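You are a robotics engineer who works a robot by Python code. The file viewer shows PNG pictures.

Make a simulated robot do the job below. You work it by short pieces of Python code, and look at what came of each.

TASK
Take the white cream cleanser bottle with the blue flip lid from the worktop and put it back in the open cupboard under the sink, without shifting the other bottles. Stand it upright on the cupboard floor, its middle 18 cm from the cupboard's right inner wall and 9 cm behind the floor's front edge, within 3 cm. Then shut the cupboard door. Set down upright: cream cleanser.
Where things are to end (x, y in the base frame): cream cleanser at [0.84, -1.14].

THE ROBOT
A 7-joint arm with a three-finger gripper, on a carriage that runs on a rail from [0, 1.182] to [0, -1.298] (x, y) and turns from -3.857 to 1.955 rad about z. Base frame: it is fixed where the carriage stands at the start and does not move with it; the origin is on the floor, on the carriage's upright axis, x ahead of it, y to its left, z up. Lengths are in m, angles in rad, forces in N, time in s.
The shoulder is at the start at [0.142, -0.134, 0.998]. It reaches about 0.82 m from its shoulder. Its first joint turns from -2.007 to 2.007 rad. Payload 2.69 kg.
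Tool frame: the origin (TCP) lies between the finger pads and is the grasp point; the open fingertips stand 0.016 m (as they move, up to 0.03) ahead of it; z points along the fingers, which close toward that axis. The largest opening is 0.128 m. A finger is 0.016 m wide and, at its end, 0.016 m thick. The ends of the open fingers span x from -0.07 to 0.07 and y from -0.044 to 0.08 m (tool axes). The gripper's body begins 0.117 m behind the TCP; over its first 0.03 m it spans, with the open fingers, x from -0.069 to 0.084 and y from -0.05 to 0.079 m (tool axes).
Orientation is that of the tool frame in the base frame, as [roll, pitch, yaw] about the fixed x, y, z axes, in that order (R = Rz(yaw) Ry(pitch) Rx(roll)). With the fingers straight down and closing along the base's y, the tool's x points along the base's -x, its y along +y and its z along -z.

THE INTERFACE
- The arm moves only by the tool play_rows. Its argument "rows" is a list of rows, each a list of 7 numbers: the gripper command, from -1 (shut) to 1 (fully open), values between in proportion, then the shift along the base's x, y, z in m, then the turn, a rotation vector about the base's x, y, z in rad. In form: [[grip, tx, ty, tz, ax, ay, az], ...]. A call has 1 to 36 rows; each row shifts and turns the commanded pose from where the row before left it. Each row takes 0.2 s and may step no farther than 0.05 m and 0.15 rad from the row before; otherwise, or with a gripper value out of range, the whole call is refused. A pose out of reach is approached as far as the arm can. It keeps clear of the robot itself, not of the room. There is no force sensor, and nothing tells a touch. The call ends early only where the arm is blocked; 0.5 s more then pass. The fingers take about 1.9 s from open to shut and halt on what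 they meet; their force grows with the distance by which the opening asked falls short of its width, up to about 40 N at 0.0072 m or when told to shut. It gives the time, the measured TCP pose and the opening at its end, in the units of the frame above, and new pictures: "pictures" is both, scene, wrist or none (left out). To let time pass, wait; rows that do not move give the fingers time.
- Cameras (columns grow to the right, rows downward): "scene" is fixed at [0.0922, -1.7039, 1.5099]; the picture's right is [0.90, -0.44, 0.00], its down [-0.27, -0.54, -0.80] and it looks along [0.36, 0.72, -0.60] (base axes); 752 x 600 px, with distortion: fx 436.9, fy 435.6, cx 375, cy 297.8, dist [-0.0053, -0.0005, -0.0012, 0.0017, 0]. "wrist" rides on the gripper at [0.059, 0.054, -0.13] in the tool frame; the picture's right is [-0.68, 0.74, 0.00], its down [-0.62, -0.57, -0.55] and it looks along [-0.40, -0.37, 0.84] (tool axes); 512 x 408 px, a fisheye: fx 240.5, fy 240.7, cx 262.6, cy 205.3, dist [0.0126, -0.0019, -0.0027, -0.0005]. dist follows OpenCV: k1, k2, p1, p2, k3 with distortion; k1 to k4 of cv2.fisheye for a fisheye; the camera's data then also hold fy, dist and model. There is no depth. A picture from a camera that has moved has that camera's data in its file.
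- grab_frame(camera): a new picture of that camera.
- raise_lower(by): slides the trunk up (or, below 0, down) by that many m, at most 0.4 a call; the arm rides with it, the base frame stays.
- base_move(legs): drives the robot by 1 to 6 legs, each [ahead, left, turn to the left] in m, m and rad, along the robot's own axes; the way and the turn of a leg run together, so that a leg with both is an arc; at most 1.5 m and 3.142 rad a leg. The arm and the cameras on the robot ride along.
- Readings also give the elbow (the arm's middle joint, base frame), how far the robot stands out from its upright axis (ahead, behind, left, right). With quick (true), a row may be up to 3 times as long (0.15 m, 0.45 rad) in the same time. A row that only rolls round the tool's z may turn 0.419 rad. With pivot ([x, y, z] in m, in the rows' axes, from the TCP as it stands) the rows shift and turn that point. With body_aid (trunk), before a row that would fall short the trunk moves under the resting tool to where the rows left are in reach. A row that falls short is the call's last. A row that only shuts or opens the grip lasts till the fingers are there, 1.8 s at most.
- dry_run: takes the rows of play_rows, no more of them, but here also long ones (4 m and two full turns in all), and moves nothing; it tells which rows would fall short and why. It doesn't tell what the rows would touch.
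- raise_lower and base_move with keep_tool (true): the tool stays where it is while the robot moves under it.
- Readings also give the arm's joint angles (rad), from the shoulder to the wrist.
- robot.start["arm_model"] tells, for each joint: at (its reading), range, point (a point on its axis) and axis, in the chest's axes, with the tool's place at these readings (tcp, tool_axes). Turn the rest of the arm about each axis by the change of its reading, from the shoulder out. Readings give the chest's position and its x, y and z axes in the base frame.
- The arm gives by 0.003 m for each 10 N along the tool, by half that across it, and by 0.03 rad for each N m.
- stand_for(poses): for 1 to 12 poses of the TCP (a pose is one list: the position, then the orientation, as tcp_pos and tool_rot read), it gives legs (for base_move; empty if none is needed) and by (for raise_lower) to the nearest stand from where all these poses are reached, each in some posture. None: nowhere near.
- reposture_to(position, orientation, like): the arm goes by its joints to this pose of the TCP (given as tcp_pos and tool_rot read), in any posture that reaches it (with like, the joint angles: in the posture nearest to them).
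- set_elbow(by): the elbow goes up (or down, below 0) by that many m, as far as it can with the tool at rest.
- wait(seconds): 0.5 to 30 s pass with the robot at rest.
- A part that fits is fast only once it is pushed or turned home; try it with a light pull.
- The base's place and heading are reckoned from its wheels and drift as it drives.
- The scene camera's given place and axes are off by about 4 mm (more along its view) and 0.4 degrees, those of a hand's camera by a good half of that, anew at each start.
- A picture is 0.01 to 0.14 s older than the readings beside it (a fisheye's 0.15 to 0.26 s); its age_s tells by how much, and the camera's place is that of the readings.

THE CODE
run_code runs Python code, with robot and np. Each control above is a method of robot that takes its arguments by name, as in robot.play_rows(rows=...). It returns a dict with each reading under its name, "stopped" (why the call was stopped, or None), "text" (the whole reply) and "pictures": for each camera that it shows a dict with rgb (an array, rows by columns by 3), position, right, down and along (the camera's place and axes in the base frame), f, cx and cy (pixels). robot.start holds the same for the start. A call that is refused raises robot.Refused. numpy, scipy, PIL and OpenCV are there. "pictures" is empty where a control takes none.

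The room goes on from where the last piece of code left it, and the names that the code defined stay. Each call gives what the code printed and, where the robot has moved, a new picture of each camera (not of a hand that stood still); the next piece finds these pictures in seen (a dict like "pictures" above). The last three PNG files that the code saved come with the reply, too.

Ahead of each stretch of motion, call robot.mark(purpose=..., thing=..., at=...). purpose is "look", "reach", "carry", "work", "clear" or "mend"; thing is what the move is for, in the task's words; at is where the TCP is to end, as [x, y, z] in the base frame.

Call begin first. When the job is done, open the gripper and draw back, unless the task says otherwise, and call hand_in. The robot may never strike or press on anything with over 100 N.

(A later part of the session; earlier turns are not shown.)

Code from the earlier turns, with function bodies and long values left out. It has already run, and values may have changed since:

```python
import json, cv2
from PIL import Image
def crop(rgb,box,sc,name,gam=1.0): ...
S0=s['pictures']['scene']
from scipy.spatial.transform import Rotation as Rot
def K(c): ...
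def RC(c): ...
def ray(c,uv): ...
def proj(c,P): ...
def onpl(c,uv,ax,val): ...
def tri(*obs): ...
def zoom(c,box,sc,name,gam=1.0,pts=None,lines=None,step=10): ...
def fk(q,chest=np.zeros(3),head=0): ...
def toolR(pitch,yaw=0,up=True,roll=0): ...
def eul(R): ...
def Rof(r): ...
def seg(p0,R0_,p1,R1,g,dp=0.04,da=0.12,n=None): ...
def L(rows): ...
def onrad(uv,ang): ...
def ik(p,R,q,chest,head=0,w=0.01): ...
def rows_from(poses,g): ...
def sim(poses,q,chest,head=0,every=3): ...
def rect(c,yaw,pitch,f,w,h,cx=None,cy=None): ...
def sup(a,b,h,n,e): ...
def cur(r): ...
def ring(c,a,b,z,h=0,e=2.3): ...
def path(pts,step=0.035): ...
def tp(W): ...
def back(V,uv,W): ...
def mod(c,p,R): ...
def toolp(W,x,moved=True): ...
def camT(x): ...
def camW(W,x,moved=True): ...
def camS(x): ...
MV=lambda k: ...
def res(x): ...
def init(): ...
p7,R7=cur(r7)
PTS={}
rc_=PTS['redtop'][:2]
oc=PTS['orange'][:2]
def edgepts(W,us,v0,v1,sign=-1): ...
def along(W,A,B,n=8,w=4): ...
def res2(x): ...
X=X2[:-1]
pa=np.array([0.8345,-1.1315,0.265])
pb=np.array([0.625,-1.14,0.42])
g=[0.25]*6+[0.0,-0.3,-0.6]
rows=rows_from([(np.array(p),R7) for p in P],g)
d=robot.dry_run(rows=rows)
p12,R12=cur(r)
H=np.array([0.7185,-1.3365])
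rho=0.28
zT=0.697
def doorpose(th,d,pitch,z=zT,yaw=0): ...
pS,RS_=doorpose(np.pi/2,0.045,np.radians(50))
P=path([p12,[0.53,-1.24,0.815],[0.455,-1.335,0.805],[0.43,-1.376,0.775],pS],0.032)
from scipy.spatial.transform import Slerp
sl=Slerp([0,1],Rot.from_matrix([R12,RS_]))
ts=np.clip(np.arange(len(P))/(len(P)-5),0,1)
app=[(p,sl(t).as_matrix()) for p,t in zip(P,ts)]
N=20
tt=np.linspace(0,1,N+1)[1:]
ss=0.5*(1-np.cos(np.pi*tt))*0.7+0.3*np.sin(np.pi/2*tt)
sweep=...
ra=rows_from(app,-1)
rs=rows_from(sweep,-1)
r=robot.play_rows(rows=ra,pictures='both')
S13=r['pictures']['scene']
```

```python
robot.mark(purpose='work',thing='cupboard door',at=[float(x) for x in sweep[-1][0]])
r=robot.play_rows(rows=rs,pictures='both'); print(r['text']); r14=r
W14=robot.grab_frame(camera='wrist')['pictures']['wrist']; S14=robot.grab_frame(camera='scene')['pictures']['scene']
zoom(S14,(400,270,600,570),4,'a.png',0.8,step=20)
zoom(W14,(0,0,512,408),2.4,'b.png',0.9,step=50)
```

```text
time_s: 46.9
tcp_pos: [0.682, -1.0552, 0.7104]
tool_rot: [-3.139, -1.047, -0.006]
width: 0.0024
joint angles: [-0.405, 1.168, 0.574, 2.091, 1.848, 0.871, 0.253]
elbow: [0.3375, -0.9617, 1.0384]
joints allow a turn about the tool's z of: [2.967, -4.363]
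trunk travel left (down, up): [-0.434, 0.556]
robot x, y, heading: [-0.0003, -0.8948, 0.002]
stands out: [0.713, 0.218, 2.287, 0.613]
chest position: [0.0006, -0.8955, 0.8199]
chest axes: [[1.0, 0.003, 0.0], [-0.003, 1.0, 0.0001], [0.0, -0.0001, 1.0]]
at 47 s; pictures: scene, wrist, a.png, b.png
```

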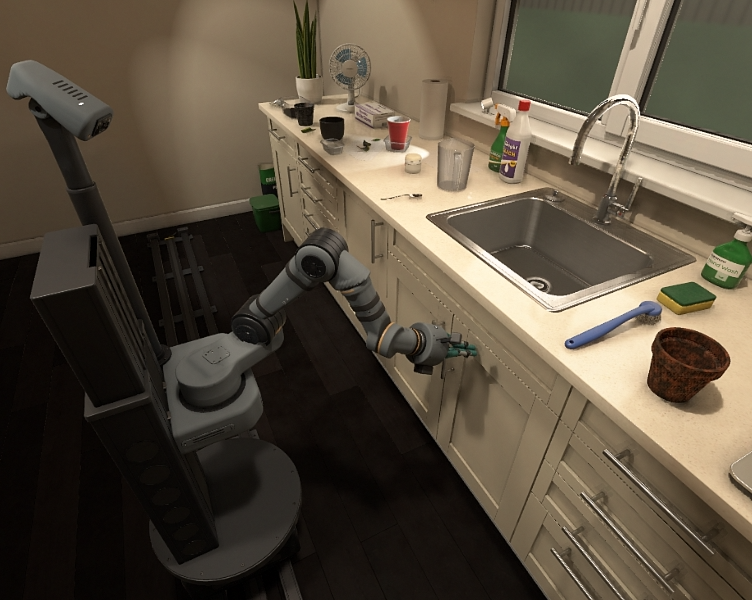

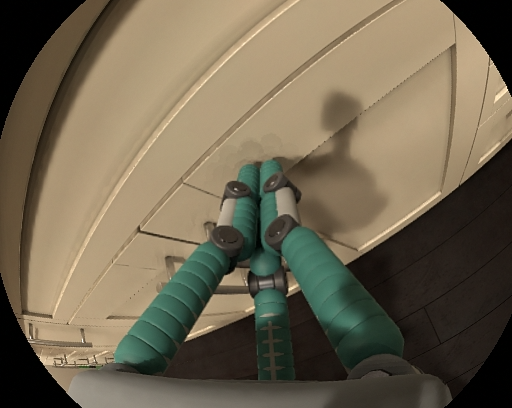

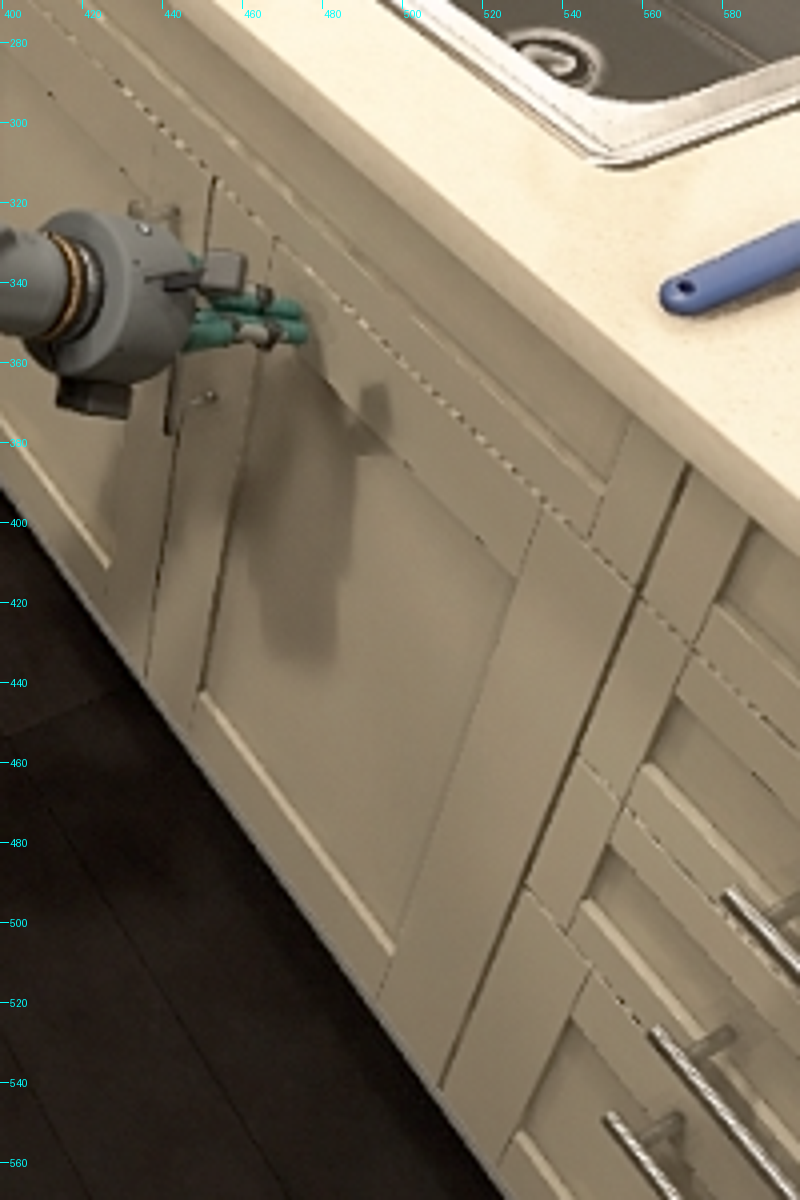

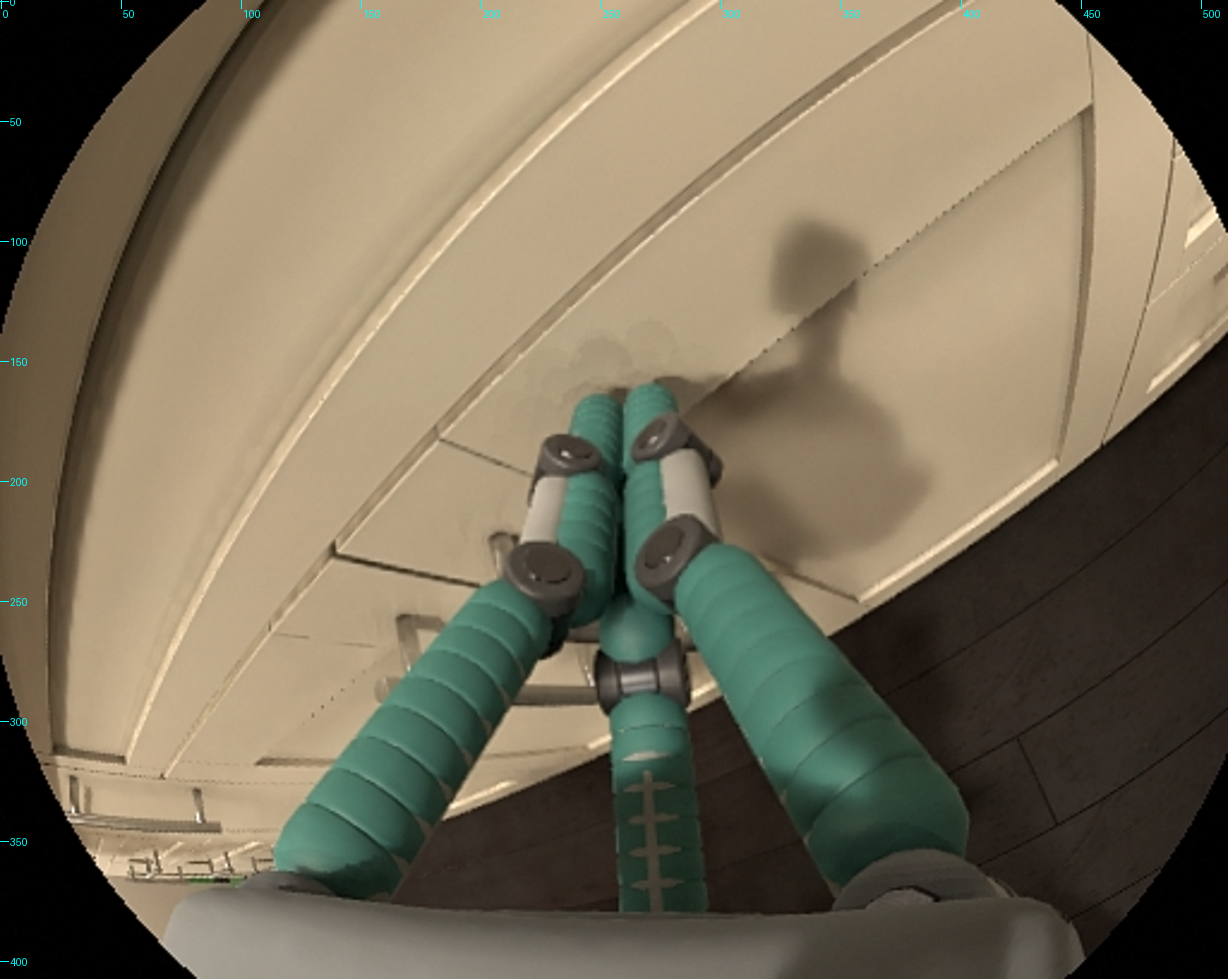

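```python
robot.mark(purpose='clear',thing='cupboard door',at=[0.561,-1.056,0.778])
rows=[[-1,-0.018,0,0.006,0,0,0],[-0.3,-0.03,0,0.016,0,0,0],[0.4,-0.03,0,0.02,0,0,0],[1,-0.026,0,0.017,0,0,0],[1,-0.016,0,0.011,0,0,0]]
d=robot.dry_run(rows=rows); print(d['text'])
r=robot.play_rows(rows=rows,pictures='both'); print(r['text'])
W15=robot.grab_frame(camera='wrist')['pictures']['wrist']; S15=robot.grab_frame(camera='scene')['pictures']['scene']
zoom(S15,(400,270,600,570),4,'a.png',0.8,step=20)
zoom(W15,(0,0,512,408),2.4,'b.png',0.9,step=50)
df=np.abs(cv2.GaussianBlur(S15['rgb'].astype(float)-S0['rgb'].astype(float),(0,0),0.8)).max(2)
Image.fromarray(np.clip(df*4,0,255).astype(np.uint8)).resize((1128,900)).save('c.png')
```

```text
every row is in reach
time_s: 48.6
tcp_pos: [0.5586, -1.0557, 0.7759]
tool_rot: [-3.141, -1.05, -0.006]
width: 0.111
joint angles: [-0.382, 1.487, 0.188, 2.381, 1.377, 1.033, 0.394]
elbow: [0.2483, -0.9155, 1.0931]
joints allow a turn about the tool's z of: [2.618, -3.84]
trunk travel left (down, up): [-0.434, 0.556]
robot x, y, heading: [-0.0003, -0.8948, 0.002]
stands out: [0.61, 0.219, 2.287, 0.613]
chest position: [-0.0, -0.8958, 0.8176]
chest axes: [[1.0, 0.003, 0.0], [-0.003, 1.0, 0.0], [0.0, 0.0, 1.0]]
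at 49 s; pictures: scene, wrist, a.png, b.png, c.png
```

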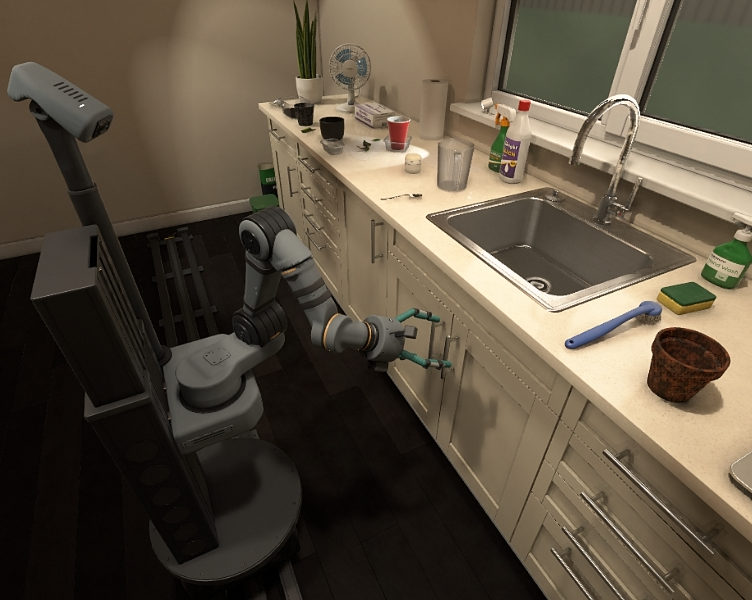

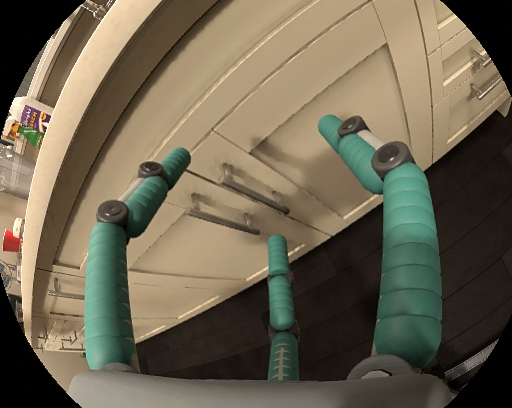

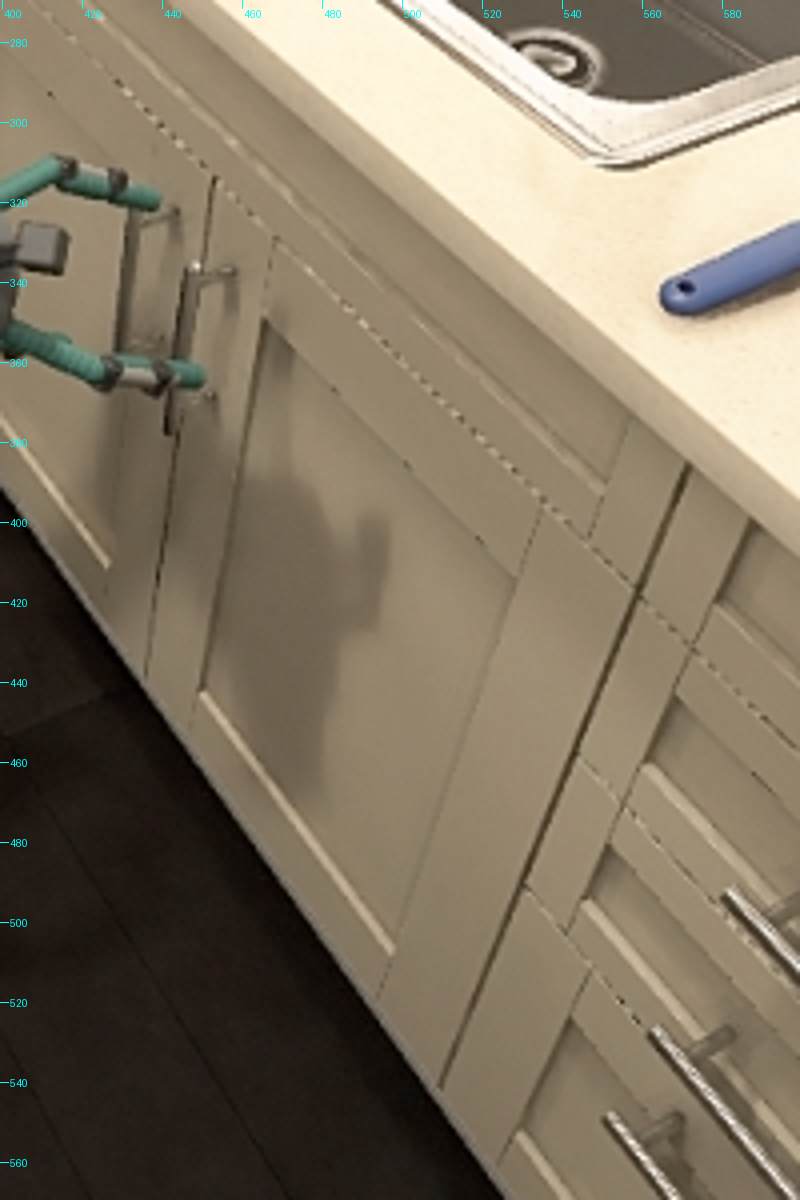

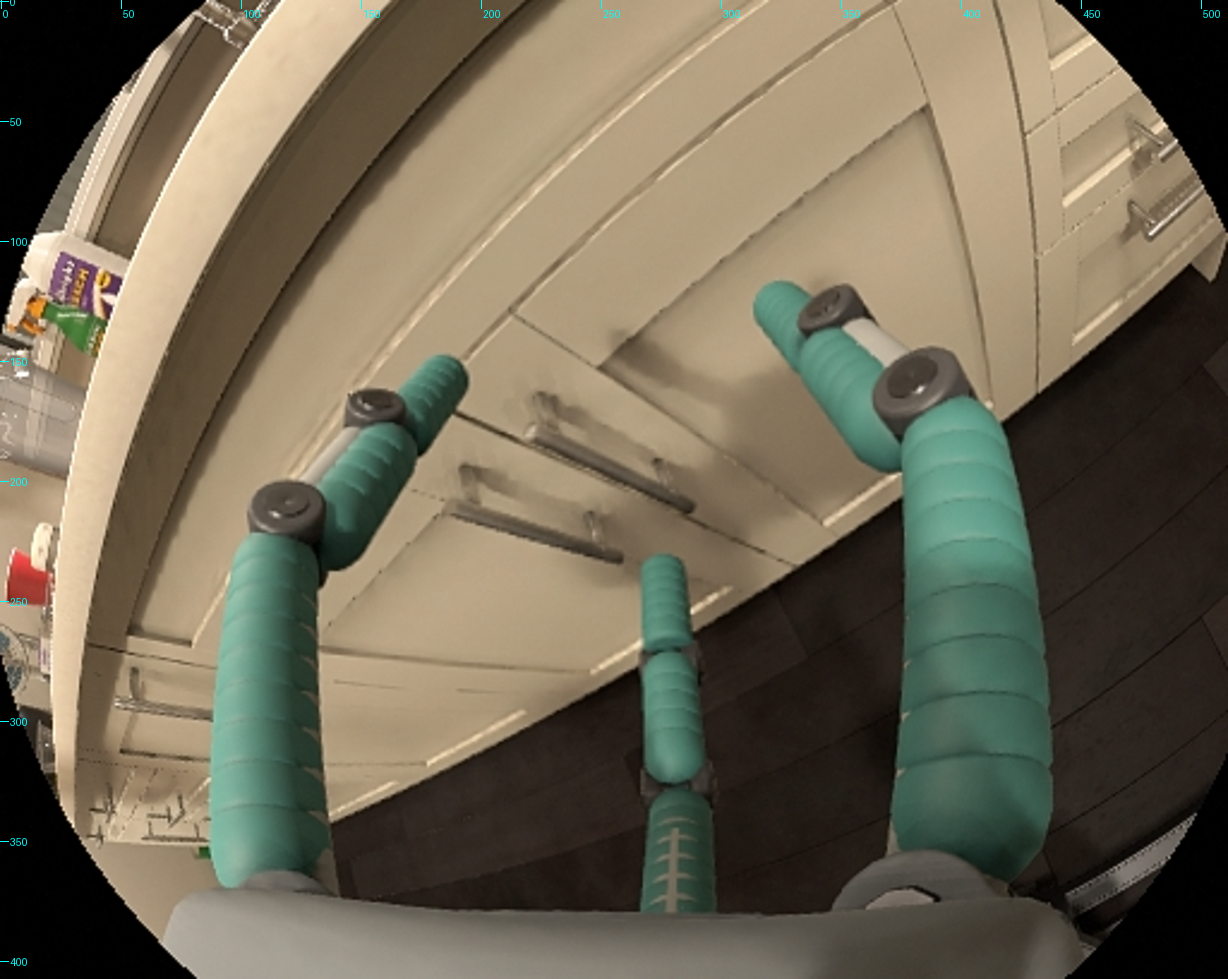

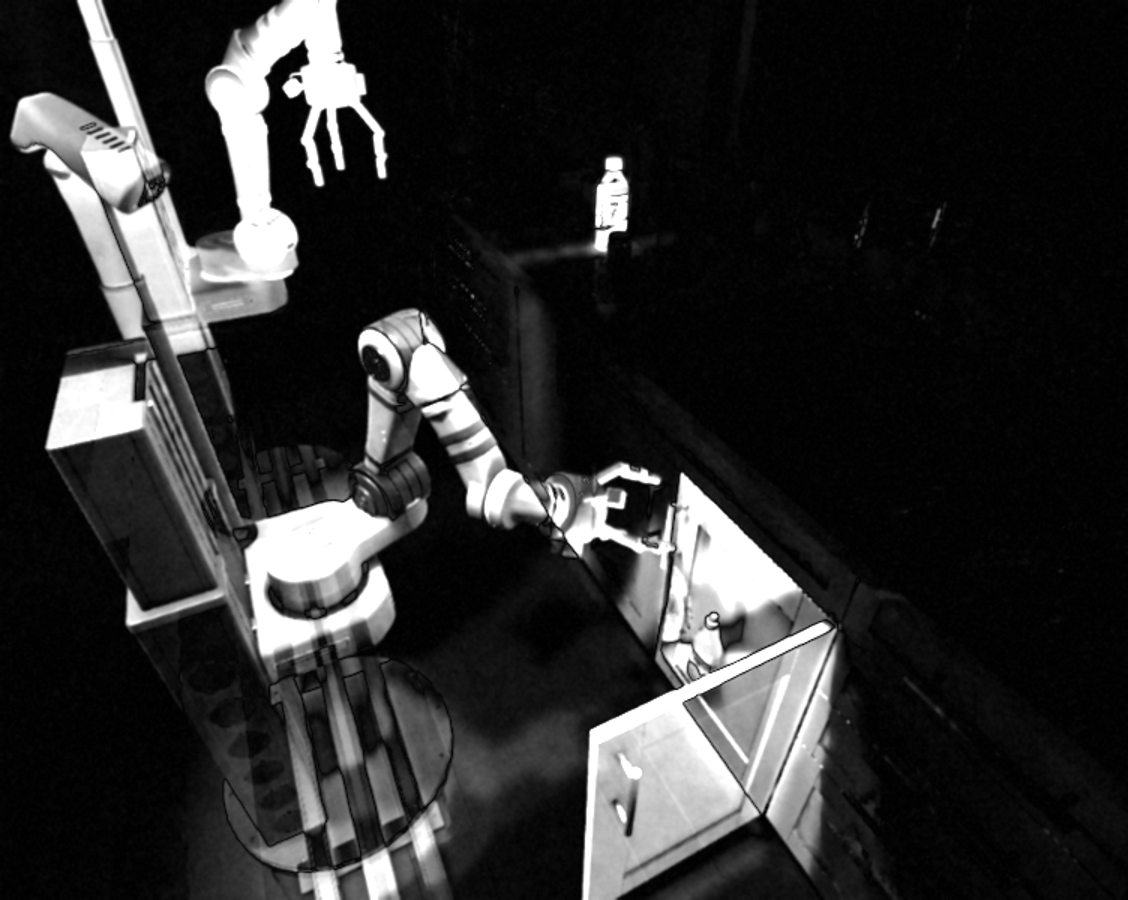

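Request:
hand_in()

```text
Handed in.
```

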